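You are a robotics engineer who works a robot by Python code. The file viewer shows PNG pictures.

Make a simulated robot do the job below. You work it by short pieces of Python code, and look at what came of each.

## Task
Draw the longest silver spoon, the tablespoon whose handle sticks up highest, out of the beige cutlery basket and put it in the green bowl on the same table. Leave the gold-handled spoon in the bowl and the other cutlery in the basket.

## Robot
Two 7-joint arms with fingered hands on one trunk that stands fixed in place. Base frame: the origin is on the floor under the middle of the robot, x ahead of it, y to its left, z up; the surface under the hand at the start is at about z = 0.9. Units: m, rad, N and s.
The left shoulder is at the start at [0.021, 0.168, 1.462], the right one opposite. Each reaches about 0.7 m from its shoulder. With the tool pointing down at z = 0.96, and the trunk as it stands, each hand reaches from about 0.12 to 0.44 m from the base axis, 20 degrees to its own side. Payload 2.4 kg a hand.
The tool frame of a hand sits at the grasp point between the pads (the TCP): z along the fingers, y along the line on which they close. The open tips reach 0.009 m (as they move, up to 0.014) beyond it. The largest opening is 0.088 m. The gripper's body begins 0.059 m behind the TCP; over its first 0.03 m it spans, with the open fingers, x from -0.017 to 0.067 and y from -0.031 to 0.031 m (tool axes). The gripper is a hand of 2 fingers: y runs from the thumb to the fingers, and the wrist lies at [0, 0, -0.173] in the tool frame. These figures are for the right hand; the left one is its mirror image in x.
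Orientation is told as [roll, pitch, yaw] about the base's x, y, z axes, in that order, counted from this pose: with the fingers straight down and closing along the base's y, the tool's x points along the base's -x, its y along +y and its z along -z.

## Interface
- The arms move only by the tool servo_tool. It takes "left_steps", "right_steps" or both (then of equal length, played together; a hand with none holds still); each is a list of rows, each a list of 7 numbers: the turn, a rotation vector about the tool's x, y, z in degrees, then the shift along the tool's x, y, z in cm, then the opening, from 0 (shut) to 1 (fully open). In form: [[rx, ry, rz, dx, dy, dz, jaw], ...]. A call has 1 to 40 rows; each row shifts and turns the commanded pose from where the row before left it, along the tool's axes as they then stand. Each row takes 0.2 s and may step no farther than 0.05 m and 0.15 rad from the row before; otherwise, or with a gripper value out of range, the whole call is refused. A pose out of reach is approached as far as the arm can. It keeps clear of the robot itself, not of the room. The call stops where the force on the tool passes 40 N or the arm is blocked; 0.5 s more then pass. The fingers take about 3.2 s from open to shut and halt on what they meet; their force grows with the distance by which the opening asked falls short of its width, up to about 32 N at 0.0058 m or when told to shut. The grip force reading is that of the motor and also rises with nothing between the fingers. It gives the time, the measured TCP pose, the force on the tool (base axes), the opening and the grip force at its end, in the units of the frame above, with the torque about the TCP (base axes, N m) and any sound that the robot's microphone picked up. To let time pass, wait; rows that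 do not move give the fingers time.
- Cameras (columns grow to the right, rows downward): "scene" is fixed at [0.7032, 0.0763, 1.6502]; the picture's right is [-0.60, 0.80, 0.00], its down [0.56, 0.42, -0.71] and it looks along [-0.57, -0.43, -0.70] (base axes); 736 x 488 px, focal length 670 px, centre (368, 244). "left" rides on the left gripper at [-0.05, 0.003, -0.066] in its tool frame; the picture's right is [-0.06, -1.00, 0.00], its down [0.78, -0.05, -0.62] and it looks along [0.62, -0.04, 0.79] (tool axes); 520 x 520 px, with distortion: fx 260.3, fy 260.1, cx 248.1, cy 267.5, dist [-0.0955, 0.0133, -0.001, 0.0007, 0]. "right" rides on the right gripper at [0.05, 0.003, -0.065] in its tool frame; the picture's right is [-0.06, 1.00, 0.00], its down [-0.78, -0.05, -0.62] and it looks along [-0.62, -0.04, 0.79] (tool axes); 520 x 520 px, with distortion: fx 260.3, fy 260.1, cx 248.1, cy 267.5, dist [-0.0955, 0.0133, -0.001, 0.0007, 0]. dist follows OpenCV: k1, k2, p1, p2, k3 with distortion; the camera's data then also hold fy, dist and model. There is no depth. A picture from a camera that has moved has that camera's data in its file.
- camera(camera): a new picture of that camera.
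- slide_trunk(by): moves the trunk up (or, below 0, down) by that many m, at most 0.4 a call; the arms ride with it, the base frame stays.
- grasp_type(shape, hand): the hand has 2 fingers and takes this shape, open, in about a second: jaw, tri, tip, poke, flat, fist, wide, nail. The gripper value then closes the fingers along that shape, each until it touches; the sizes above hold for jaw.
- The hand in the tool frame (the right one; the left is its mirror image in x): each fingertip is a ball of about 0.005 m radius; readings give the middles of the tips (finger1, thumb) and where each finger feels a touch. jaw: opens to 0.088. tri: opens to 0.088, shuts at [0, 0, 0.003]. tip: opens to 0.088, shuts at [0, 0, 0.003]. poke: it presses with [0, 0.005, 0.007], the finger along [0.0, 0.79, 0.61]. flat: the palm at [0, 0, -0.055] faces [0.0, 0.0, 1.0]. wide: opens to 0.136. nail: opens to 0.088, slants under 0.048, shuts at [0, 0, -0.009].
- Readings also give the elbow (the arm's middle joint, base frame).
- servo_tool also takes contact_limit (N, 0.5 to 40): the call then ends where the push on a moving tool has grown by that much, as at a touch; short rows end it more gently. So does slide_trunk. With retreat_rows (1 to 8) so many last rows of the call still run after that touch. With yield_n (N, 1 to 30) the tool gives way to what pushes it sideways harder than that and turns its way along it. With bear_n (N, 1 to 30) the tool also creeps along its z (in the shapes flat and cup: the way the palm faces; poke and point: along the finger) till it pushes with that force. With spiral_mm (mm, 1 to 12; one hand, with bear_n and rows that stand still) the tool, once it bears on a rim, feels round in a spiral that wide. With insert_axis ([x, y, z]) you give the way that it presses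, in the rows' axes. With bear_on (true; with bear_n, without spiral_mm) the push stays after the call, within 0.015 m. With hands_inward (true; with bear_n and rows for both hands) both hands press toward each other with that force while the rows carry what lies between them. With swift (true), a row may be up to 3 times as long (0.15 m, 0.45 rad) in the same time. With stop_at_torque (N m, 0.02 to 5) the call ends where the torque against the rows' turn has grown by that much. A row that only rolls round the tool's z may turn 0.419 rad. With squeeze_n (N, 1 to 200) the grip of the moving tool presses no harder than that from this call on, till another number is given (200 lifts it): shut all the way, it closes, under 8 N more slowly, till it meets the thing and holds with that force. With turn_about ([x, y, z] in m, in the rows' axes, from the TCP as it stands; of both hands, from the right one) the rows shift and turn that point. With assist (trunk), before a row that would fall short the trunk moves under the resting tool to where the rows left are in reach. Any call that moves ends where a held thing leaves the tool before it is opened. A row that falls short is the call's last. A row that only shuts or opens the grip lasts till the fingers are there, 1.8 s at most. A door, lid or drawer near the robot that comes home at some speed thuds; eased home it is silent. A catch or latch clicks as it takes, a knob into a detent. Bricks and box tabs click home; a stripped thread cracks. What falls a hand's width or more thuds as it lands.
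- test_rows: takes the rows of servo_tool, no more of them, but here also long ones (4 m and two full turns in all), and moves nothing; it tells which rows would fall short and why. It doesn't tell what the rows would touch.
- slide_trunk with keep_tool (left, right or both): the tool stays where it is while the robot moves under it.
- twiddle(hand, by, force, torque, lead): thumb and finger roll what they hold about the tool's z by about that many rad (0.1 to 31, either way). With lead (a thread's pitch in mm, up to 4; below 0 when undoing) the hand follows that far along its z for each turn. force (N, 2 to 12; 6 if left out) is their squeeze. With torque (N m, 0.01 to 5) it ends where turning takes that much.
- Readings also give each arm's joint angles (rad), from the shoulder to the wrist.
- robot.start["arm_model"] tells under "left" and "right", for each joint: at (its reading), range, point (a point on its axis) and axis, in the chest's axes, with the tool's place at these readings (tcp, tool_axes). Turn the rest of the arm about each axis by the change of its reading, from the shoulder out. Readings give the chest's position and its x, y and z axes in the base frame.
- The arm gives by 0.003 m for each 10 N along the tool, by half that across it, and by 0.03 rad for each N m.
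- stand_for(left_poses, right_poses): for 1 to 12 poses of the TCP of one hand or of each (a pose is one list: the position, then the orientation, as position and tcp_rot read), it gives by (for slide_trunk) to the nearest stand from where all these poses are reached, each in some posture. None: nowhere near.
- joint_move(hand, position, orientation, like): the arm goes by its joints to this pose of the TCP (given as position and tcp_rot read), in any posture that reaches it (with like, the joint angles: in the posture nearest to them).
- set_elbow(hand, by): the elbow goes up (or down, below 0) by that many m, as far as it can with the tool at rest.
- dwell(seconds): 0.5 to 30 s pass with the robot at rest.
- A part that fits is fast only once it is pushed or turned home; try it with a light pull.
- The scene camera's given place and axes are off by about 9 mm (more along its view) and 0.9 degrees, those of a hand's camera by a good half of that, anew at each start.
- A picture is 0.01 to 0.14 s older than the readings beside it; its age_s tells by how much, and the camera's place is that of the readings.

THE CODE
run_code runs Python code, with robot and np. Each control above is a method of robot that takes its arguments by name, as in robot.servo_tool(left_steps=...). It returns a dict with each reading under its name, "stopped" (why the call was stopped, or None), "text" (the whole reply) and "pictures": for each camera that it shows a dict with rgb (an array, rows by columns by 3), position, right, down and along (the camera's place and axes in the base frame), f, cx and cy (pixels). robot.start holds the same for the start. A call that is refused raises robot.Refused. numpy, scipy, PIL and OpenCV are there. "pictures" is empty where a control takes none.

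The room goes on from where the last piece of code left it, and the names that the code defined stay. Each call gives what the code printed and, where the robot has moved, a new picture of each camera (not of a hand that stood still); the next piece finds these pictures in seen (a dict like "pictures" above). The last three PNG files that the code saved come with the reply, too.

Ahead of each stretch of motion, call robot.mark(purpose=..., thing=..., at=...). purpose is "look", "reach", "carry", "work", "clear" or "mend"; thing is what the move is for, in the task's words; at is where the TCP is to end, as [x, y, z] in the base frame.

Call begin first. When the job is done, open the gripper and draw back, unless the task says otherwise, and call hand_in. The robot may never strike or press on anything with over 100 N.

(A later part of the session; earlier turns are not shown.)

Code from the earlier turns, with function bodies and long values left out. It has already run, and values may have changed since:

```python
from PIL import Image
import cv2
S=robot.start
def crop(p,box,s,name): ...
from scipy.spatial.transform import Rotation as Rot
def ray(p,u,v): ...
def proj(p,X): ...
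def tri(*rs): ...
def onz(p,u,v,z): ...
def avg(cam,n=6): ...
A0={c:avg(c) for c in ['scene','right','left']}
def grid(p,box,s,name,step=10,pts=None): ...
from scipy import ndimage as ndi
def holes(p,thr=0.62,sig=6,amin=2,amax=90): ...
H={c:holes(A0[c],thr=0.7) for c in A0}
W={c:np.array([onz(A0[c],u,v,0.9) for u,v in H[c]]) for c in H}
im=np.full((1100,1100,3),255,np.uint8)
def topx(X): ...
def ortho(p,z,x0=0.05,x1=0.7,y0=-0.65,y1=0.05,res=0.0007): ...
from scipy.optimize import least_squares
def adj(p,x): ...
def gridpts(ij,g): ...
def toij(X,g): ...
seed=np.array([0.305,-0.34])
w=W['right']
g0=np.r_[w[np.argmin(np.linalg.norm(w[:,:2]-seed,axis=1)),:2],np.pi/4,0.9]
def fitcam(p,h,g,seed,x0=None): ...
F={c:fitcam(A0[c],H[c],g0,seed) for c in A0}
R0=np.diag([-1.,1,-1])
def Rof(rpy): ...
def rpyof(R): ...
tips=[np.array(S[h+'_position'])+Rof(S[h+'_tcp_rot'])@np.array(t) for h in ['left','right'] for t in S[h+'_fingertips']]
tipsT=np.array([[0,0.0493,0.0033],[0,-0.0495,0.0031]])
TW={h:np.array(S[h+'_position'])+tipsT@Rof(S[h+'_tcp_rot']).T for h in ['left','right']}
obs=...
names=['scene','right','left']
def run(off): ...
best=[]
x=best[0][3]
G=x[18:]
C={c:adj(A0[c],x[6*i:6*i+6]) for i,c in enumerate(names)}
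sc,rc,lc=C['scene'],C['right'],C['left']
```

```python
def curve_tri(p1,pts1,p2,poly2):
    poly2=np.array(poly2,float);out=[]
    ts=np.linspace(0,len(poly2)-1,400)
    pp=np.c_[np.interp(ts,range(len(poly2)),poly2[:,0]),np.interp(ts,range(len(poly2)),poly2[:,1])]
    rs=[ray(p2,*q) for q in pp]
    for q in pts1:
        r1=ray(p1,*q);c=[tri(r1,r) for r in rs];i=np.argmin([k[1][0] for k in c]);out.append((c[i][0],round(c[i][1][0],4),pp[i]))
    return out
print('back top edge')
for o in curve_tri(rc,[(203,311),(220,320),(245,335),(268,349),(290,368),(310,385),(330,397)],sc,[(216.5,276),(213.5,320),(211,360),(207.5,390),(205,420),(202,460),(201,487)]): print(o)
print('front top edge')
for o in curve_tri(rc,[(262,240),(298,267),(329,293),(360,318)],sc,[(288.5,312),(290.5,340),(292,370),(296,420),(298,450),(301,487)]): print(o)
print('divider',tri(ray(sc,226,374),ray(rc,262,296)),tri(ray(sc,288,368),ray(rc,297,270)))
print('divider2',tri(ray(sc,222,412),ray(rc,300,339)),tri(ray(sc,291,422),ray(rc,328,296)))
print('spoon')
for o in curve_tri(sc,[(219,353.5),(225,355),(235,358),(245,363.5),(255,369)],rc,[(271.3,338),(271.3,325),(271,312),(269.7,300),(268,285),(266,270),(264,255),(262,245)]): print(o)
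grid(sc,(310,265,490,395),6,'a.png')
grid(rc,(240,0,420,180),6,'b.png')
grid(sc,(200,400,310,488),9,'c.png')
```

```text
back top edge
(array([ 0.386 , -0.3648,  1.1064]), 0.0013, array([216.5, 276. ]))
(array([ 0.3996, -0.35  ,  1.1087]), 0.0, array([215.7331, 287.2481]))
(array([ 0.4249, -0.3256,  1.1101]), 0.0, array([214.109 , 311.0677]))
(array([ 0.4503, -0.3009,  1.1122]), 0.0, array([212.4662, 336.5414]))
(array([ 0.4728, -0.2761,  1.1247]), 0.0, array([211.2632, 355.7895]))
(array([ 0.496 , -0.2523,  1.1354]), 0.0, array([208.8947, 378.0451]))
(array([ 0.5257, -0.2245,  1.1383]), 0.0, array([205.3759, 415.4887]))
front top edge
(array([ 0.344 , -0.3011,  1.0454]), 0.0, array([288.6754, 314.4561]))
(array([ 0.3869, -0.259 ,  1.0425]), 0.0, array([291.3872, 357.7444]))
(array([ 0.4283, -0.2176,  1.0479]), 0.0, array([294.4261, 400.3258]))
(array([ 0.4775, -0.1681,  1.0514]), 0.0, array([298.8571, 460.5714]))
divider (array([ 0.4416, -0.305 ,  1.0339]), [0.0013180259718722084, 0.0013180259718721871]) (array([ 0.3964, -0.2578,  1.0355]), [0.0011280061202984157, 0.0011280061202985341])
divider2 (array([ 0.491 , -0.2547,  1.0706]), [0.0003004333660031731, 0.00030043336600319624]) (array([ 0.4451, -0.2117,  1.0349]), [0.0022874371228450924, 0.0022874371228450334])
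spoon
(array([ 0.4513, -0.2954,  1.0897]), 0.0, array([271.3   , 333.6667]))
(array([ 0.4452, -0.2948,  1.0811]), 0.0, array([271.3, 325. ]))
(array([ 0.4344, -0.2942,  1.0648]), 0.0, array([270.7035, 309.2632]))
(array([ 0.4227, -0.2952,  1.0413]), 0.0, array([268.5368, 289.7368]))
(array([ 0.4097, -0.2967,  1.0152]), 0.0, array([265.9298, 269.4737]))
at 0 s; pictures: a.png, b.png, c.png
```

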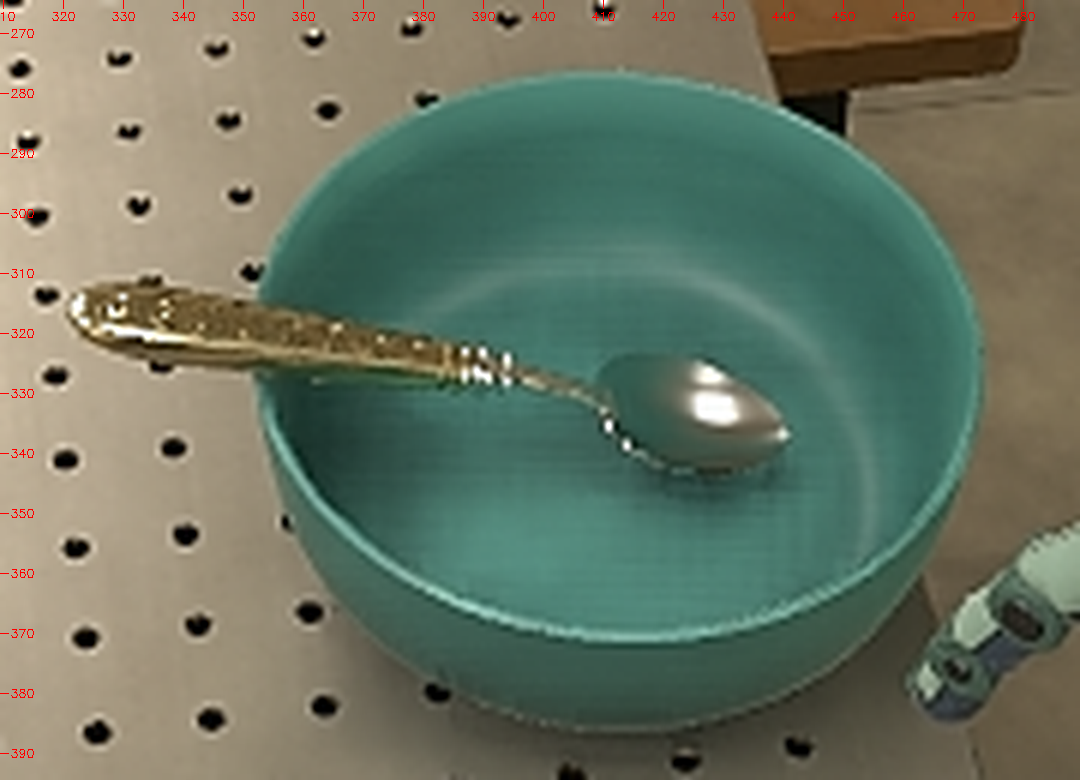

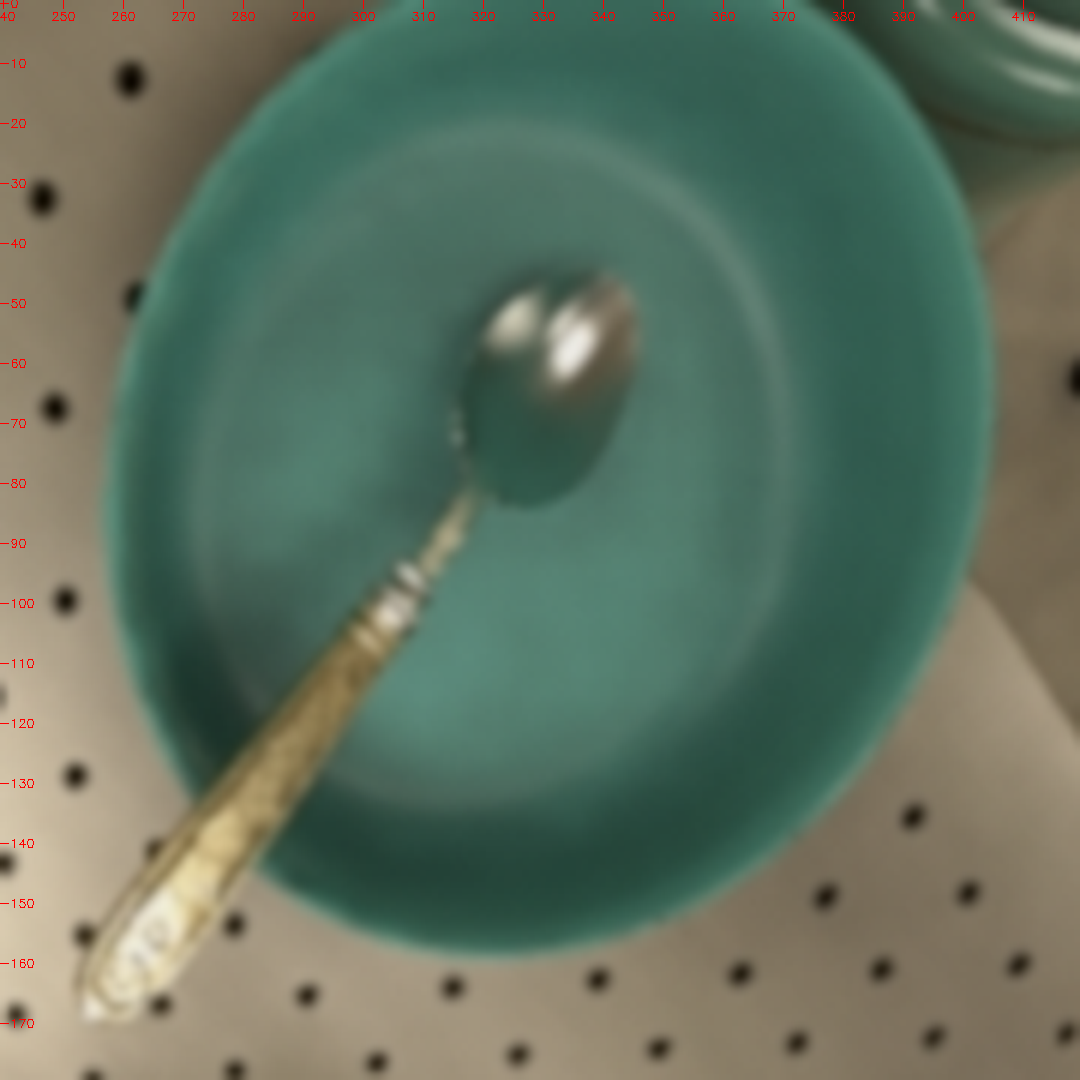

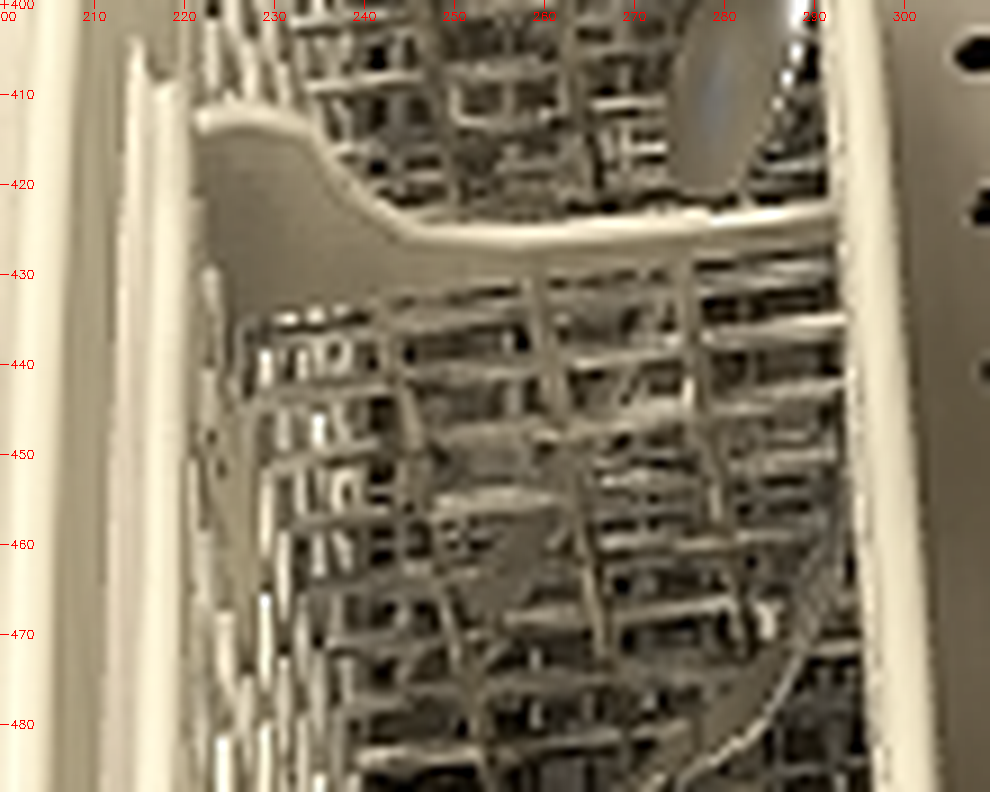

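```python
rim_s=[(410,276),(440,281.5),(462,297),(473,325),(466,347),(450,362),(430,369.5),(412,371),(390,366.5),(370,355),(356,338),(353,312),(365,292),(385,280)]
rim_r=[(257,85),(262,52),(278,20),(298,0),(375,0),(395,22),(405,62),(400,98),(383,130),(355,152),(322,159.5),(295,152),(264,118)]
def rres(x):
    return [np.linalg.norm(onz(p,u,v,x[2])[:2]-x[:2])-x[3] for p,pts in [(sc,rim_s),(rc,rim_r)] for u,v in pts]
r=least_squares(rres,[0.2,-0.22,0.97,0.08]);BW=r.x;print('bowl',BW,np.abs(r.fun).max())
print('gold head tip',tri(ray(sc,440.5,337),ray(rc,341,45)),'neck',tri(ray(sc,409,331),ray(rc,319,80)),'ferrule',tri(ray(sc,390,325.5),ray(rc,305,101)))
print('head outline',[onz(rc,u,v,0.92)[:2] for u,v in [(316,68),(322,52),(345,58),(340,75),(328,84)]])
print('ring',[onz(rc,u,v,0.912)[:2] for u,v in [(272,85),(322,22),(370,70),(318,133)]])
def pose(r,h='right'): return np.array(r[h+'_position']),Rof(r[h+'_tcp_rot'])
from scipy.spatial.transform import Slerp
def rows_from(p,R,poses,jaws):
    rows=[]
    for (q,Q),j in zip(poses,jaws):
        rows.append([*np.degrees(Rot.from_matrix(R.T@Q).as_rotvec()),*(100*R.T@(q-p)),float(j)]);p,R=q,Q
    return [[float(v) for v in r] for r in rows]
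def ease(n): 
    t=np.arange(1,n+1)/n; return t*t*(3-2*t)
def line(p,R,q,Q,n):
    s=Slerp([0,1],Rot.from_matrix([R,Q]));return [(p+(q-p)*t,s(t).as_matrix()) for t in ease(n)]
th=np.radians(35);Rg=Rof([0,-th,0]);print(Rg)
Pg=np.array([0.429,-0.2947,1.055]);Ppre=Pg-0.075*Rg[:,2];print(Ppre)
p,R=pose(S)
n=13
rows=rows_from(p,R,line(p,R,Ppre,Rg,n),np.linspace(1,0.22,n+1)[1:])
print(robot.test_rows(right_steps=rows)['text'])
ps=[(Ppre,Rg),(Pg,Rg),(Pg+[0.01,0,0.17],Rg),(np.array([0.29,-0.22,1.2]),Rg),(np.array([0.30,-0.2,0.99]),Rof([np.radians(50),0,0]))]
print(robot.test_rows(right_steps=rows_from(p,R,ps,[0.2]*5))['text'])
```

```text
bowl [ 0.2047 -0.217   0.9617  0.0801] 0.0020121528259097327
gold head tip (array([ 0.1655, -0.1934,  0.9041]), [0.0001266481190161147, 0.0001266481190161143]) neck (array([ 0.2009, -0.2236,  0.9301]), [5.5965198030112684e-05, 5.596519803011627e-05]) ferrule (array([ 0.2207, -0.2421,  0.9476]), [0.0004398944078413805, 0.0004398944078413939])
head outline [array([ 0.1886, -0.2256]), array([ 0.1728, -0.2196]), array([ 0.1796, -0.1922]), array([ 0.1968, -0.1964]), array([ 0.2059, -0.2101])]
ring [array([ 0.204, -0.277]), array([ 0.1435, -0.2195]), array([ 0.1924, -0.1574]), array([ 0.2634, -0.2165])]
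[[-0.8192  0.      0.5736]
 [ 0.      1.      0.    ]
 [-0.5736  0.     -0.8192]]
[ 0.386  -0.2947  1.1164]
every row is in reach
right fingertips at the last pose, as now bent (base frame): [[0.387, -0.245, 1.115], [0.386, -0.343, 1.116]]
right hand would fall short: row 4 (row 4: joint 4 at its end (1 is at the shoulder); short by 0.005 m and 0.0 rad; another posture of the arm reaches the last pose; with assist the robot looks for a place from which the rows are in reach)
right fingertips at the last pose, as now bent (base frame): [[0.299, -0.165, 1.026], [0.299, -0.229, 0.952]]
at 0 s; pictures: scene
```

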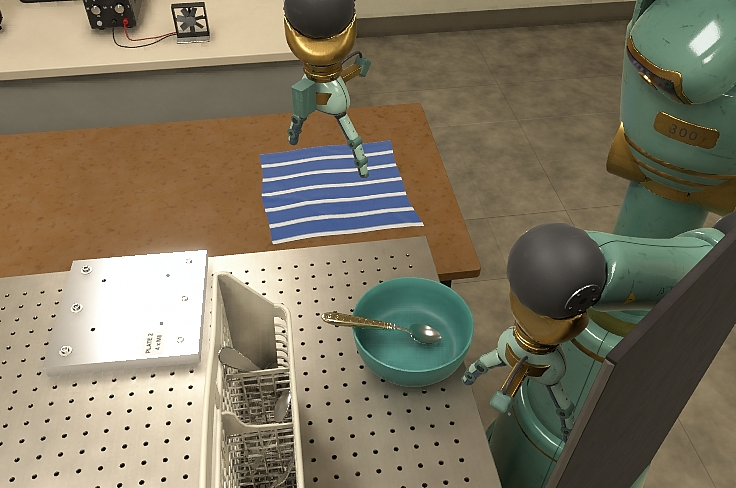

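```python
Rs=Rof(S['right_tcp_rot']);ps_=np.array(S['right_position'])
camT={k:Rs.T@rc[k] for k in ['right','down','along']};camT['position']=Rs.T@(rc['position']-ps_)
def handcam(p,r):
    P,R=pose(r);q=dict(p)
    for k in ['right','down','along']: q[k]=R@camT[k]
    q['position']=P+R@camT['position'];return q
def scenecam(p):
    q=dict(C['scene']);q['rgb']=p['rgb'];return q
def show(r): print('\n'.join(l for l in r['text'].split('\n') if not l.startswith('left_') and not l.startswith('chest axes')))
robot.mark(purpose='reach',thing='longest silver spoon',at=[float(v) for v in Pg])
r=robot.servo_tool(right_steps=rows);show(r)
cmd=(Ppre.copy(),Rg.copy())
s1=scenecam(avg('scene'));h1=handcam(avg('right'),r);r1=r
SP=np.array([[0.4513,-0.2954,1.0897],[0.4452,-0.2948,1.0811],[0.4344,-0.2942,1.0648],[0.4227,-0.2952,1.0413],[0.4097,-0.2967,1.0152]])
def tipsw(r):
    P,R=pose(r);return P+np.array(r['right_fingertips'])@R.T
grid(h1,(130,130,390,440),3.5,'a.png',step=20,pts=proj(h1,np.r_[SP,tipsw(r)]))
grid(s1,(180,180,380,420),4.5,'b.png',step=20,pts=proj(s1,np.r_[SP,tipsw(r)]))
```

```text
t: 3.7
right_position: [0.3833, -0.2945, 1.1171]
right_tcp_rot: [-0.002, -0.613, 0.004]
right_contact_force: [-0.3, -0.3, -0.9]
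right_wrist_torque: [0.01, 0.02, -0.01]
right_grip_width: 0.0185
right_finger_force: 0.1
right_shape: jaw
right_fingertips: [[0.0, 0.0149, 0.004], [-0.0002, -0.0156, 0.0041]]
right_joint angles: [0.031, 0.962, -0.372, 1.876, -2.576, 0.946, 2.149]
right_elbow: [0.0529, -0.3853, 1.3015]
right joints allow a turn about the tool's z of: [1.745, -6.283]
trunk travel left (down, up): [-0.691, 0.159]
chest position: [0.0044, -0.0024, 1.4627]
at 4 s; pictures: scene, right, a.png, b.png
```

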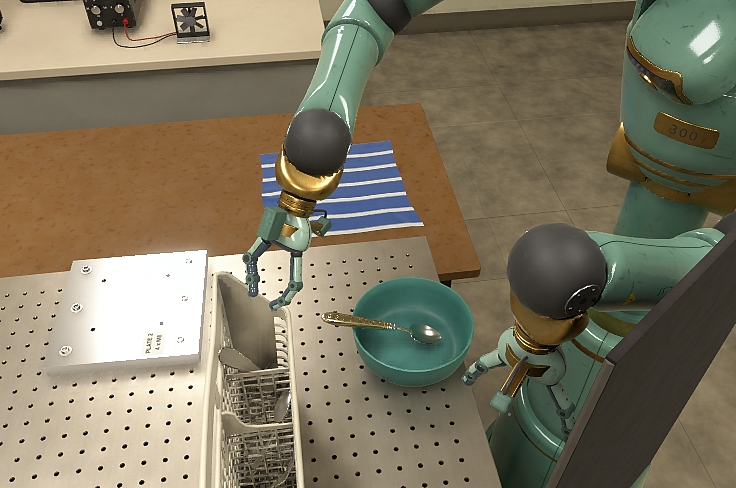

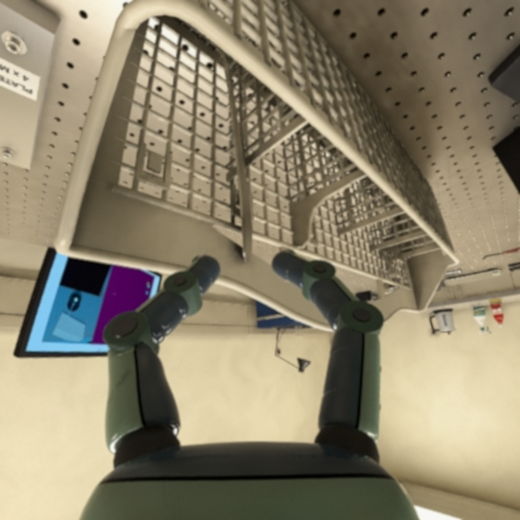

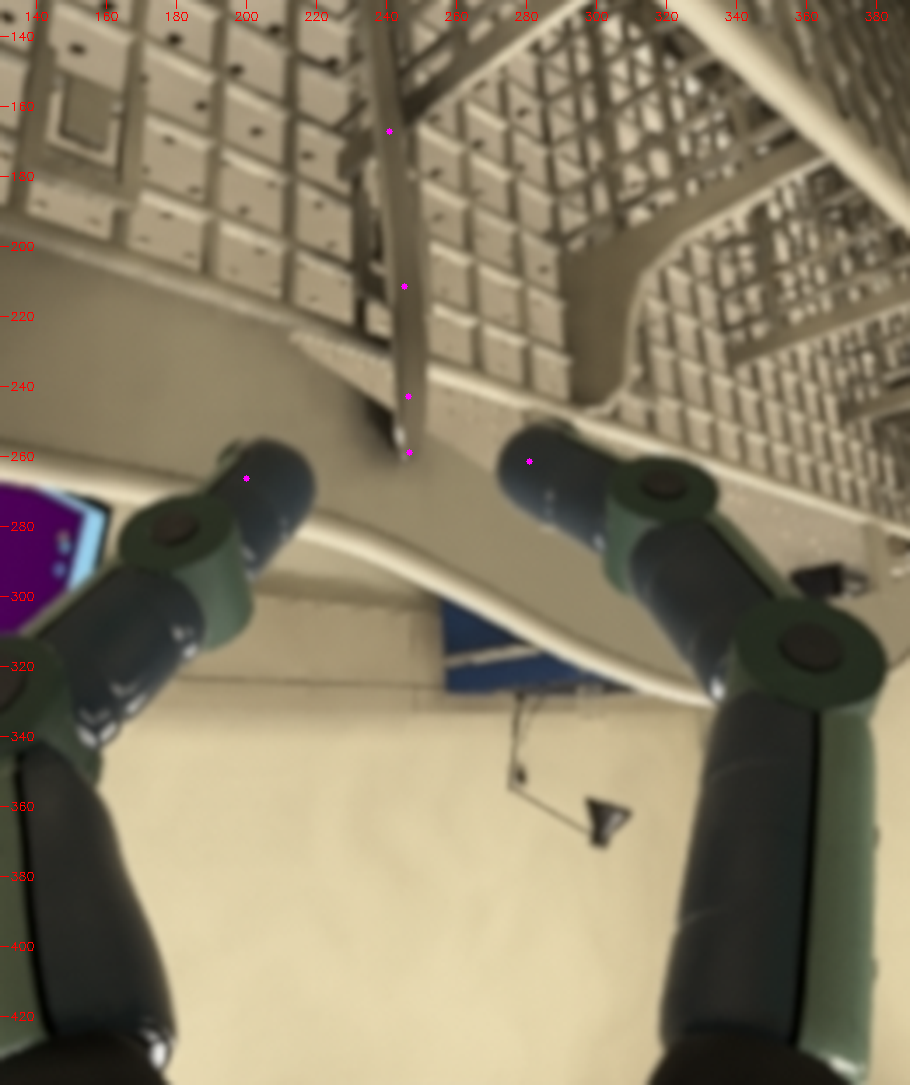

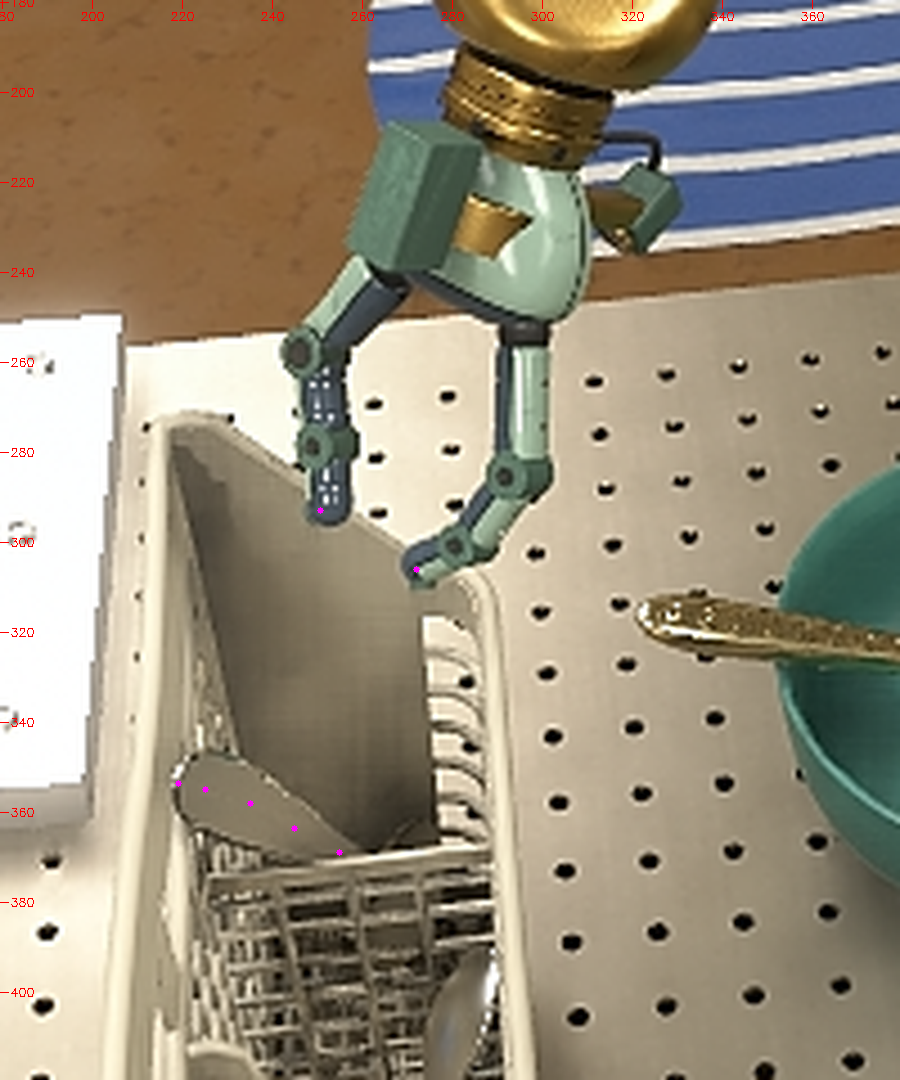

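```python
P,R=pose(r1)
def intool(p,u,v,x):
    o,d=ray(p,u,v);o=R.T@(o-P);d=R.T@d;return o+d*(x-o[0])/d[0]
for nm,(u,v,x) in dict(tt=(206,268,0),tk=(179,281,.007),tm=(124,327,.008),ft=(285,263,0),fk=(319,268,.007),fm=(361,315,.008)).items(): print(nm,intool(h1,u,v,x))
def ab(X): X=np.atleast_2d(X);return np.c_[(X[:,0]+X[:,1])/2**.5,(X[:,0]-X[:,1])/2**.5,X[:,2]]
for nm,rs in dict(tip=[ray(sc,218.3,353),ray(h1,246,261)],corner=[ray(sc,218,274),ray(h1,62,246)],div=[ray(sc,226,374),ray(h1,228,172)],div2=[ray(sc,222,412),ray(h1,295,246)]).items():
    X,e=tri(*rs);print(nm,X,ab(X),e)
for o in curve_tri(h1,[(100,255),(160,267),(220,280),(260,299),(300,322)],sc,[(216.5,276),(213.5,320),(211,360),(207.5,390),(205,420),(202,460),(201,487)]): print('rim',ab(o[0]))
for o in curve_tri(h1,[(100,255),(160,267),(220,280),(260,299),(300,322)],rc,[(203,311),(220,320),(245,335),(268,349),(290,368),(310,385),(330,397)]): print('rim2',ab(o[0]))
for o in curve_tri(sc,[(219,353.5),(225,355),(235,358),(240,360.5),(245,363.5),(255,369)],h1,[(246,262),(246.5,240),(246,210),(243.5,180),(240,150),(236,110),(231,70)]): print(o[0],ab(o[0]),o[2])
grid(h1,(170,30,330,280),4.5,'a.png',step=20)
grid(h1,(290,130,470,330),5,'b.png',step=20)
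```

```text
tt [ 0.     -0.013   0.0026]
tk [ 0.007  -0.0185 -0.0124]
tm [ 0.008  -0.0292 -0.031 ]
ft [0.     0.0163 0.0029]
fk [ 0.007   0.0254 -0.0098]
fm [ 0.008   0.0314 -0.0307]
tip [ 0.4518 -0.2957  1.0909] [[0.1104 0.5286 1.0909]] [4.781467985989465e-05, 4.781467985953599e-05]
corner [ 0.3815 -0.3662  1.1037] [[0.0108 0.5287 1.1037]] [0.00020116253565990061, 0.00020116253565988828]
div [ 0.4407 -0.3064  1.0312] [[0.095  0.5283 1.0312]] [0.0015397450039354805, 0.0015397450039354454]
div2 [ 0.49   -0.257   1.0675] [[0.1647 0.5282 1.0675]] [0.0007592984391427981, 0.000759298439142942]
rim [[0.0262 0.5308 1.1035]]
rim [[0.0545 0.5315 1.104 ]]
rim [[0.0922 0.5322 1.1053]]
rim [[0.1237 0.5312 1.1141]]
rim [[0.1635 0.5302 1.1281]]
rim2 [[0.0273 0.5373 1.1015]]
rim2 [[0.0571 0.5375 1.102 ]]
rim2 [[0.0972 0.539  1.1031]]
rim2 [[0.1283 0.5358 1.1129]]
rim2 [[0.1687 0.5342 1.1276]]
[ 0.4512 -0.2956  1.0894] [[0.11   0.5281 1.0894]] [246.0827 258.3609]
[ 0.4453 -0.2947  1.0813] [[0.1064 0.5232 1.0813]] [246.4286 243.1429]
[ 0.4348 -0.2937  1.0656] [[0.0997 0.5151 1.0656]] [246.0451 212.7068]
[ 0.4291 -0.2939  1.0548] [[0.0956 0.5113 1.0548]] [244.5338 192.406 ]
[ 0.4232 -0.2944  1.0425] [[0.0911 0.5074 1.0425]] [242.2632 169.3985]
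[ 0.4103 -0.2958  1.0167] [[0.081  0.4993 1.0167]] [236.9925 119.9248]
at 4 s; pictures: a.png, b.png
```

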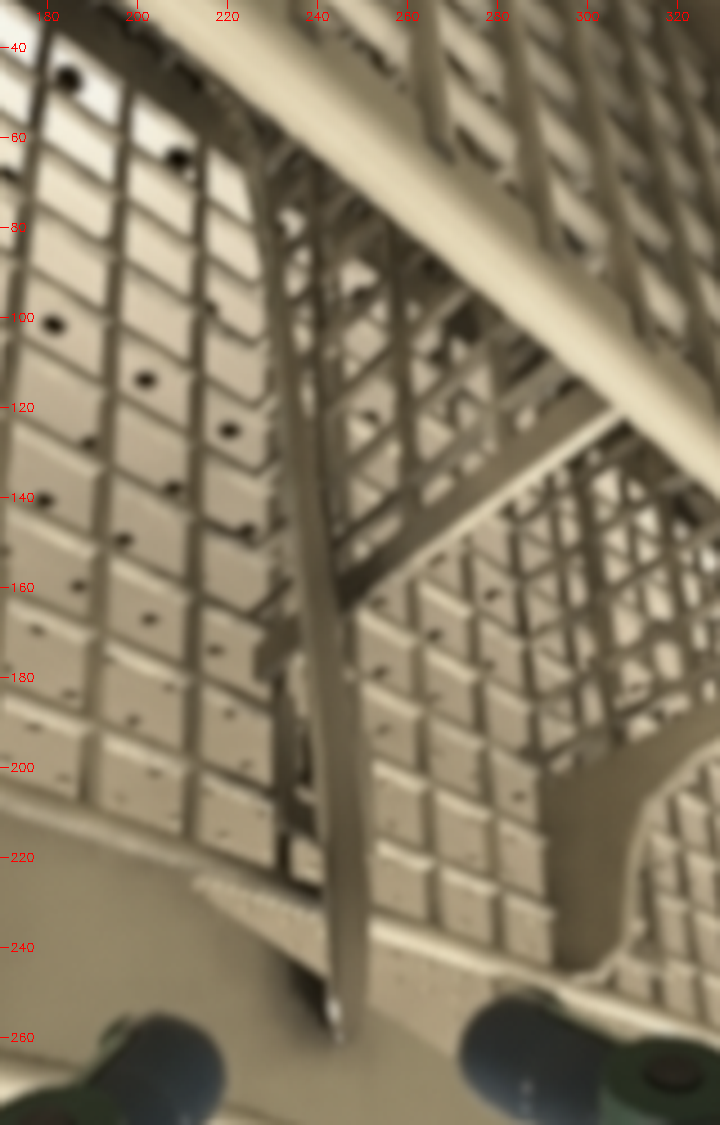

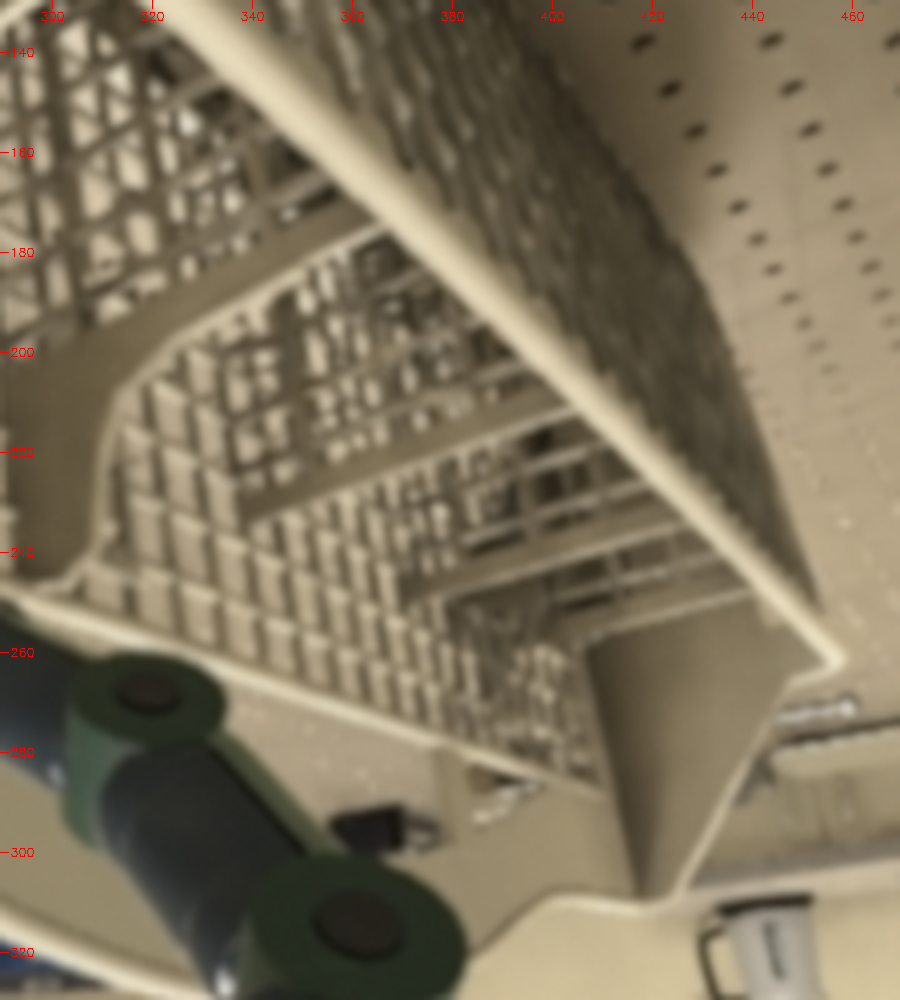

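```python
Rg=Rof([0,-np.radians(38),0])
Cg=np.array([0.4268,-0.2948,1.0505])
Pg=Cg-0.0035*Rg[:,2]
P,R=pose(r1)
n=10
rows=rows_from(P,R,line(P,R,Pg,Rg,n),[0.152]*n)
robot.mark(purpose='reach',thing='longest silver spoon',at=[float(v) for v in Pg])
r=robot.servo_tool(right_steps=rows,contact_limit=3);show(r);print(Pg)
s2=scenecam(avg('scene'));h2=handcam(avg('right'),r);r2=r
grid(h2,(130,130,390,440),3.5,'a.png',step=20,pts=proj(h2,np.r_[SP,tipsw(r)]))
grid(s2,(200,260,330,400),7,'b.png',step=10,pts=proj(s2,np.r_[SP,tipsw(r),tipsw(r).mean(0)[None]]))
```

```text
t: 7.4
right_position: [0.4261, -0.2942, 1.0535]
right_tcp_rot: [0.004, -0.661, -0.01]
right_contact_force: [-0.2, 0.3, -0.9]
right_wrist_torque: [-0.01, 0.0, -0.02]
right_grip_width: 0.0143
right_finger_force: 0.1
right_shape: jaw
right_fingertips: [[0.0007, 0.0124, 0.0025], [0.0005, -0.012, 0.0032]]
right_joint angles: [0.178, 0.744, -0.466, 1.489, -2.641, 0.74, 1.995]
right_elbow: [0.0825, -0.3393, 1.2632]
right joints allow a turn about the tool's z of: [1.92, -5.934]
trunk travel left (down, up): [-0.691, 0.159]
chest position: [0.0046, -0.0022, 1.4627]
[ 0.4246 -0.2948  1.0533]
at 7 s; pictures: scene, right, a.png, b.png
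```

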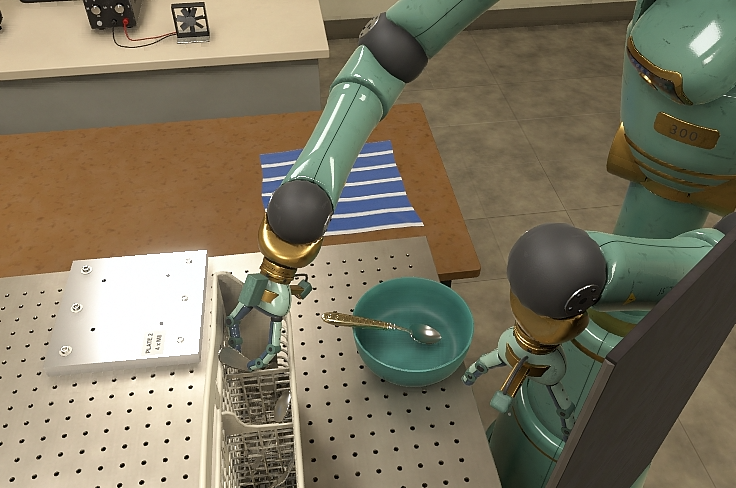

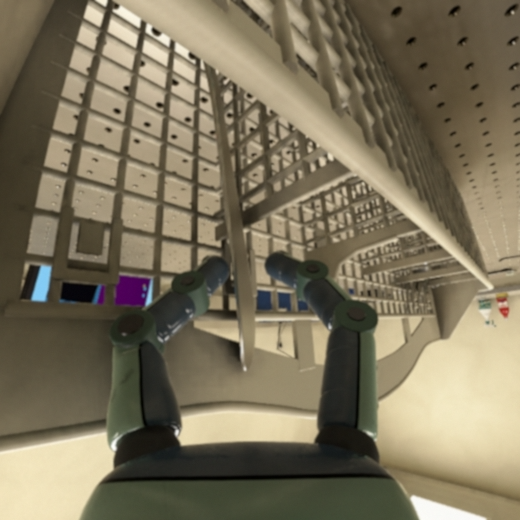

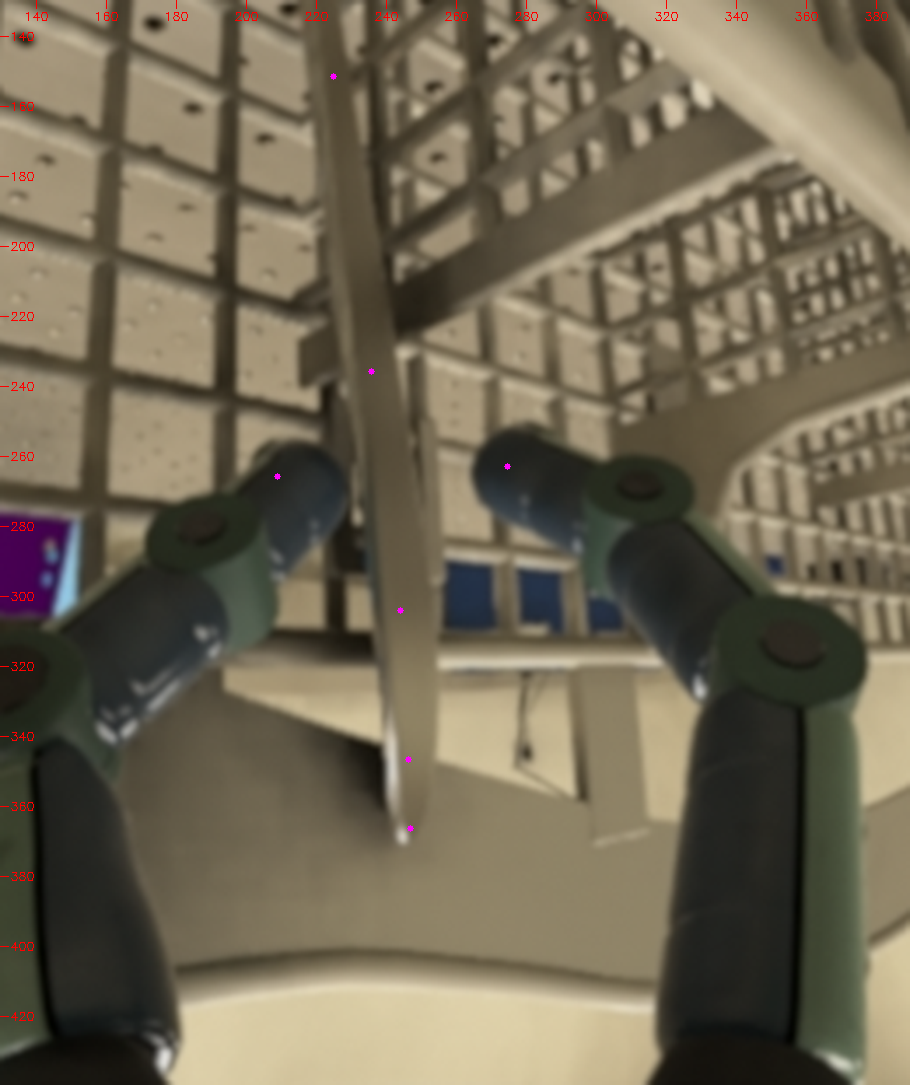

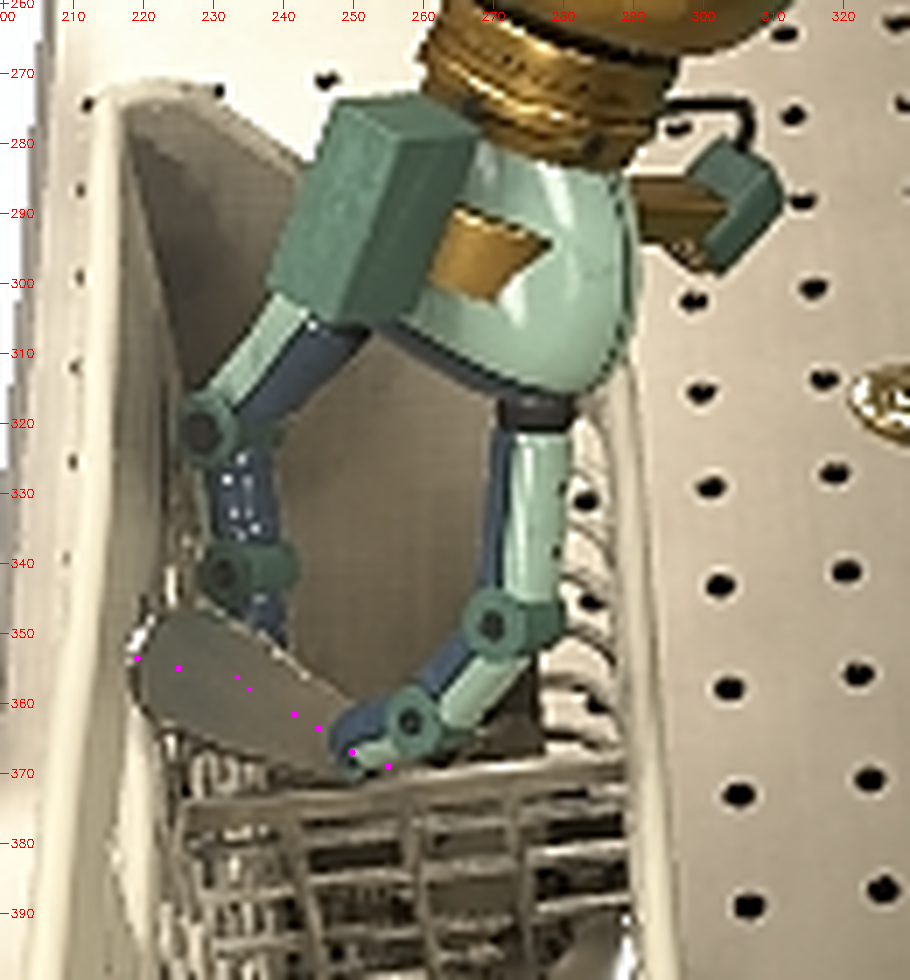

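```python
r=robot.servo_tool(right_steps=[[0,0,0,0,0,0,0]]*2);show(r)
s3=scenecam(avg('scene'));h3=handcam(avg('right'),r);r3=r
grid(h3,(130,130,390,440),3.5,'a.png',step=20)
grid(s3,(200,260,330,400),7,'b.png',step=10,pts=proj(s3,tipsw(r).mean(0)[None]))
```

```text
t: 8.7
right_position: [0.4263, -0.2942, 1.0535]
right_tcp_rot: [0.004, -0.661, -0.01]
right_contact_force: [-0.8, -0.1, 0.3]
right_mean force: [-0.07, 0.1, -0.04]
right_wrist_torque: [0.02, 0.0, -0.03]
right_grip_width: 0.0036
right_finger_force: 31.9
right_shape: jaw
right_fingertips: [[0.0, 0.005, 0.0029], [-0.0003, -0.0003, -0.0009]]
right_touch: [[0.0002, 0.0026, 0.0022], [-0.0003, 0.0011, -0.0001]]
right_joint angles: [0.178, 0.744, -0.466, 1.489, -2.641, 0.74, 1.995]
right_elbow: [0.0825, -0.3393, 1.2632]
right joints allow a turn about the tool's z of: [1.92, -5.934]
trunk travel left (down, up): [-0.691, 0.159]
chest position: [0.0048, -0.0022, 1.4627]
at 9 s; pictures: scene, right, a.png, b.png
```

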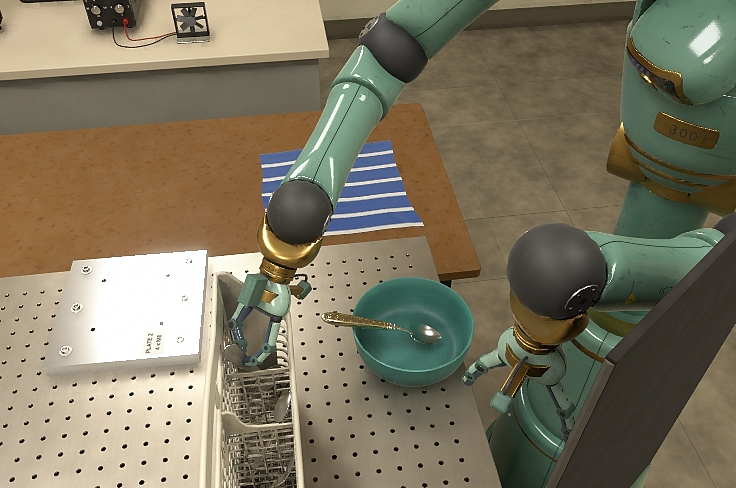

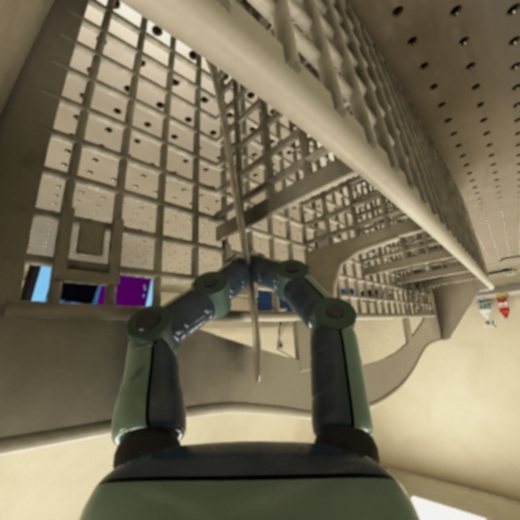

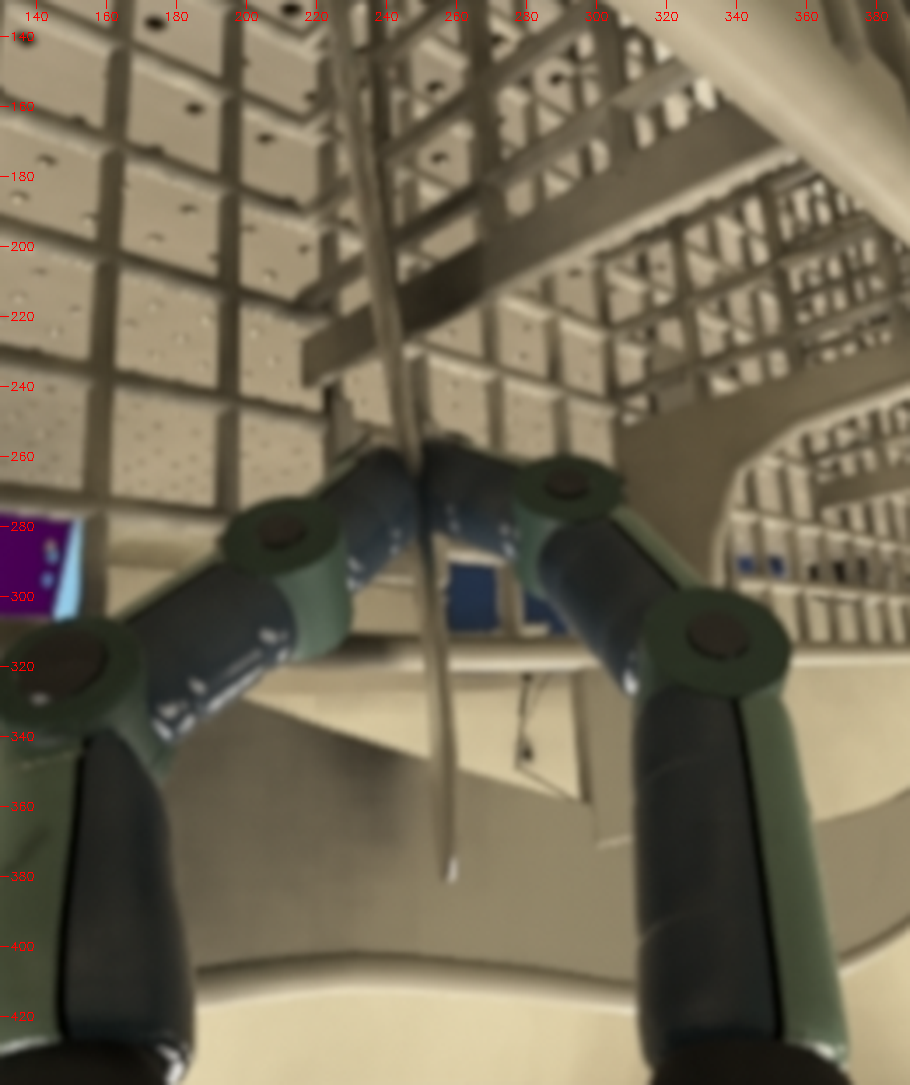

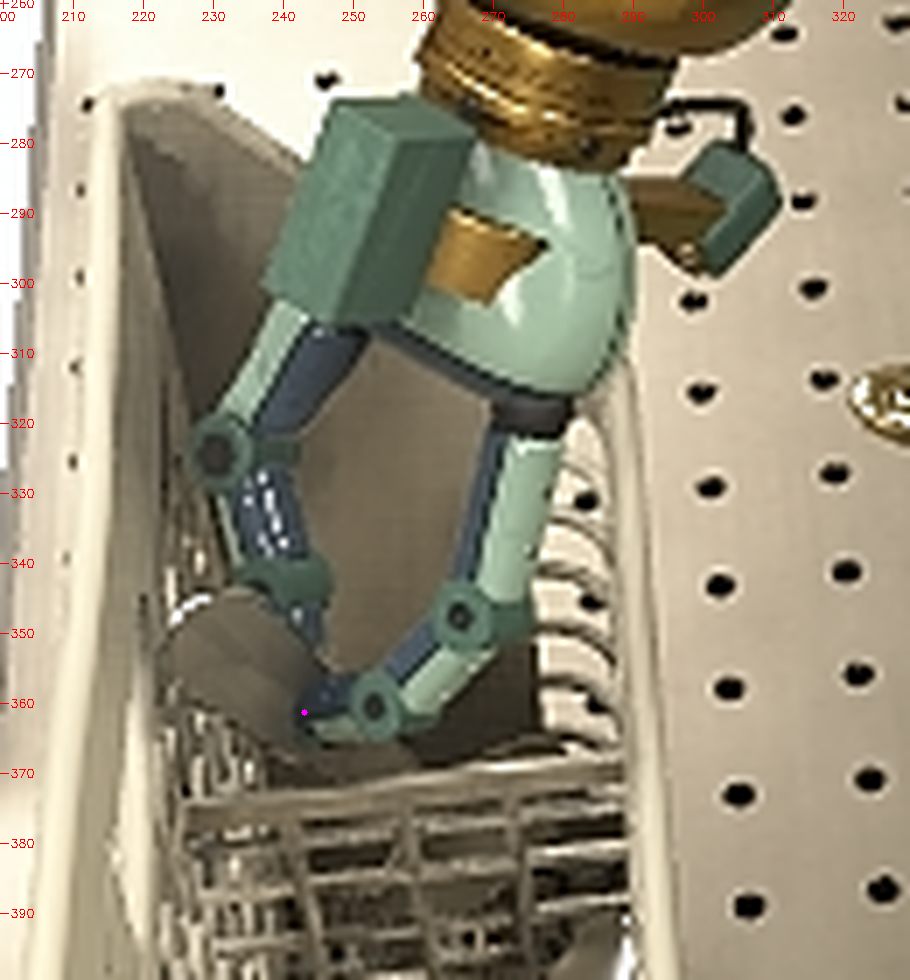

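```python
X,e=tri(ray(s3,223,350),ray(h3,258,381));print('tip',X,ab(X),e)
P,R=pose(r3)
n=20;ts=np.arange(1,n+1)/n
dz=0.165*ts
sx=np.clip((dz-0.02)/0.145,0,1);dx=0.022*sx*sx*(3-2*sx)
path=[(P+np.array([a,0,b]),R) for a,b in zip(dx,dz)]
rows=rows_from(P,R,path,[0]*n)
t=robot.test_rows(right_steps=rows)['text'];print(t)
if t.startswith('every'):
    robot.mark(purpose='carry',thing='longest silver spoon',at=[float(v) for v in path[-1][0]])
    r=robot.servo_tool(right_steps=rows,contact_limit=3);show(r)
    s4=scenecam(avg('scene'));h4=handcam(avg('right'),r);r4=r
    grid(h4,(130,0,390,400),2.6,'a.png',step=20)
    grid(s4,(130,180,330,420),4.5,'b.png',step=10,pts=proj(s4,tipsw(r).mean(0)[None]))
```

```text
tip [ 0.4485 -0.2911  1.0956] [[0.1113 0.5229 1.0956]] [0.00031703620511308735, 0.0003170362051130941]
every row is in reach
right fingertips at the last pose, as now bent (base frame): [[0.449, -0.29, 1.217], [0.447, -0.296, 1.22]]
t: 15.7
right_position: [0.4466, -0.2932, 1.2195]
right_tcp_rot: [0.004, -0.661, -0.011]
right_contact_force: [0.5, 0.9, -0.6]
right_wrist_torque: [0.01, -0.04, -0.02]
right_grip_width: 0.0043
right_finger_force: 31.9
right_shape: jaw
right_fingertips: [[-0.0002, 0.0052, 0.0021], [0.0, -0.0028, -0.0003]]
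right_touch: [[-0.0009, 0.0025, 0.002], [-0.0002, 0.0002, 0.0006]]
right_joint angles: [0.387, 0.949, -0.384, 1.859, -2.412, 1.196, 2.072]
right_elbow: [0.1081, -0.3816, 1.3179]
right joints allow a turn about the tool's z of: [1.571, -5.411]
trunk travel left (down, up): [-0.691, 0.159]
chest position: [0.0052, -0.002, 1.4618]
at 16 s; pictures: scene, right, a.png, b.png
```

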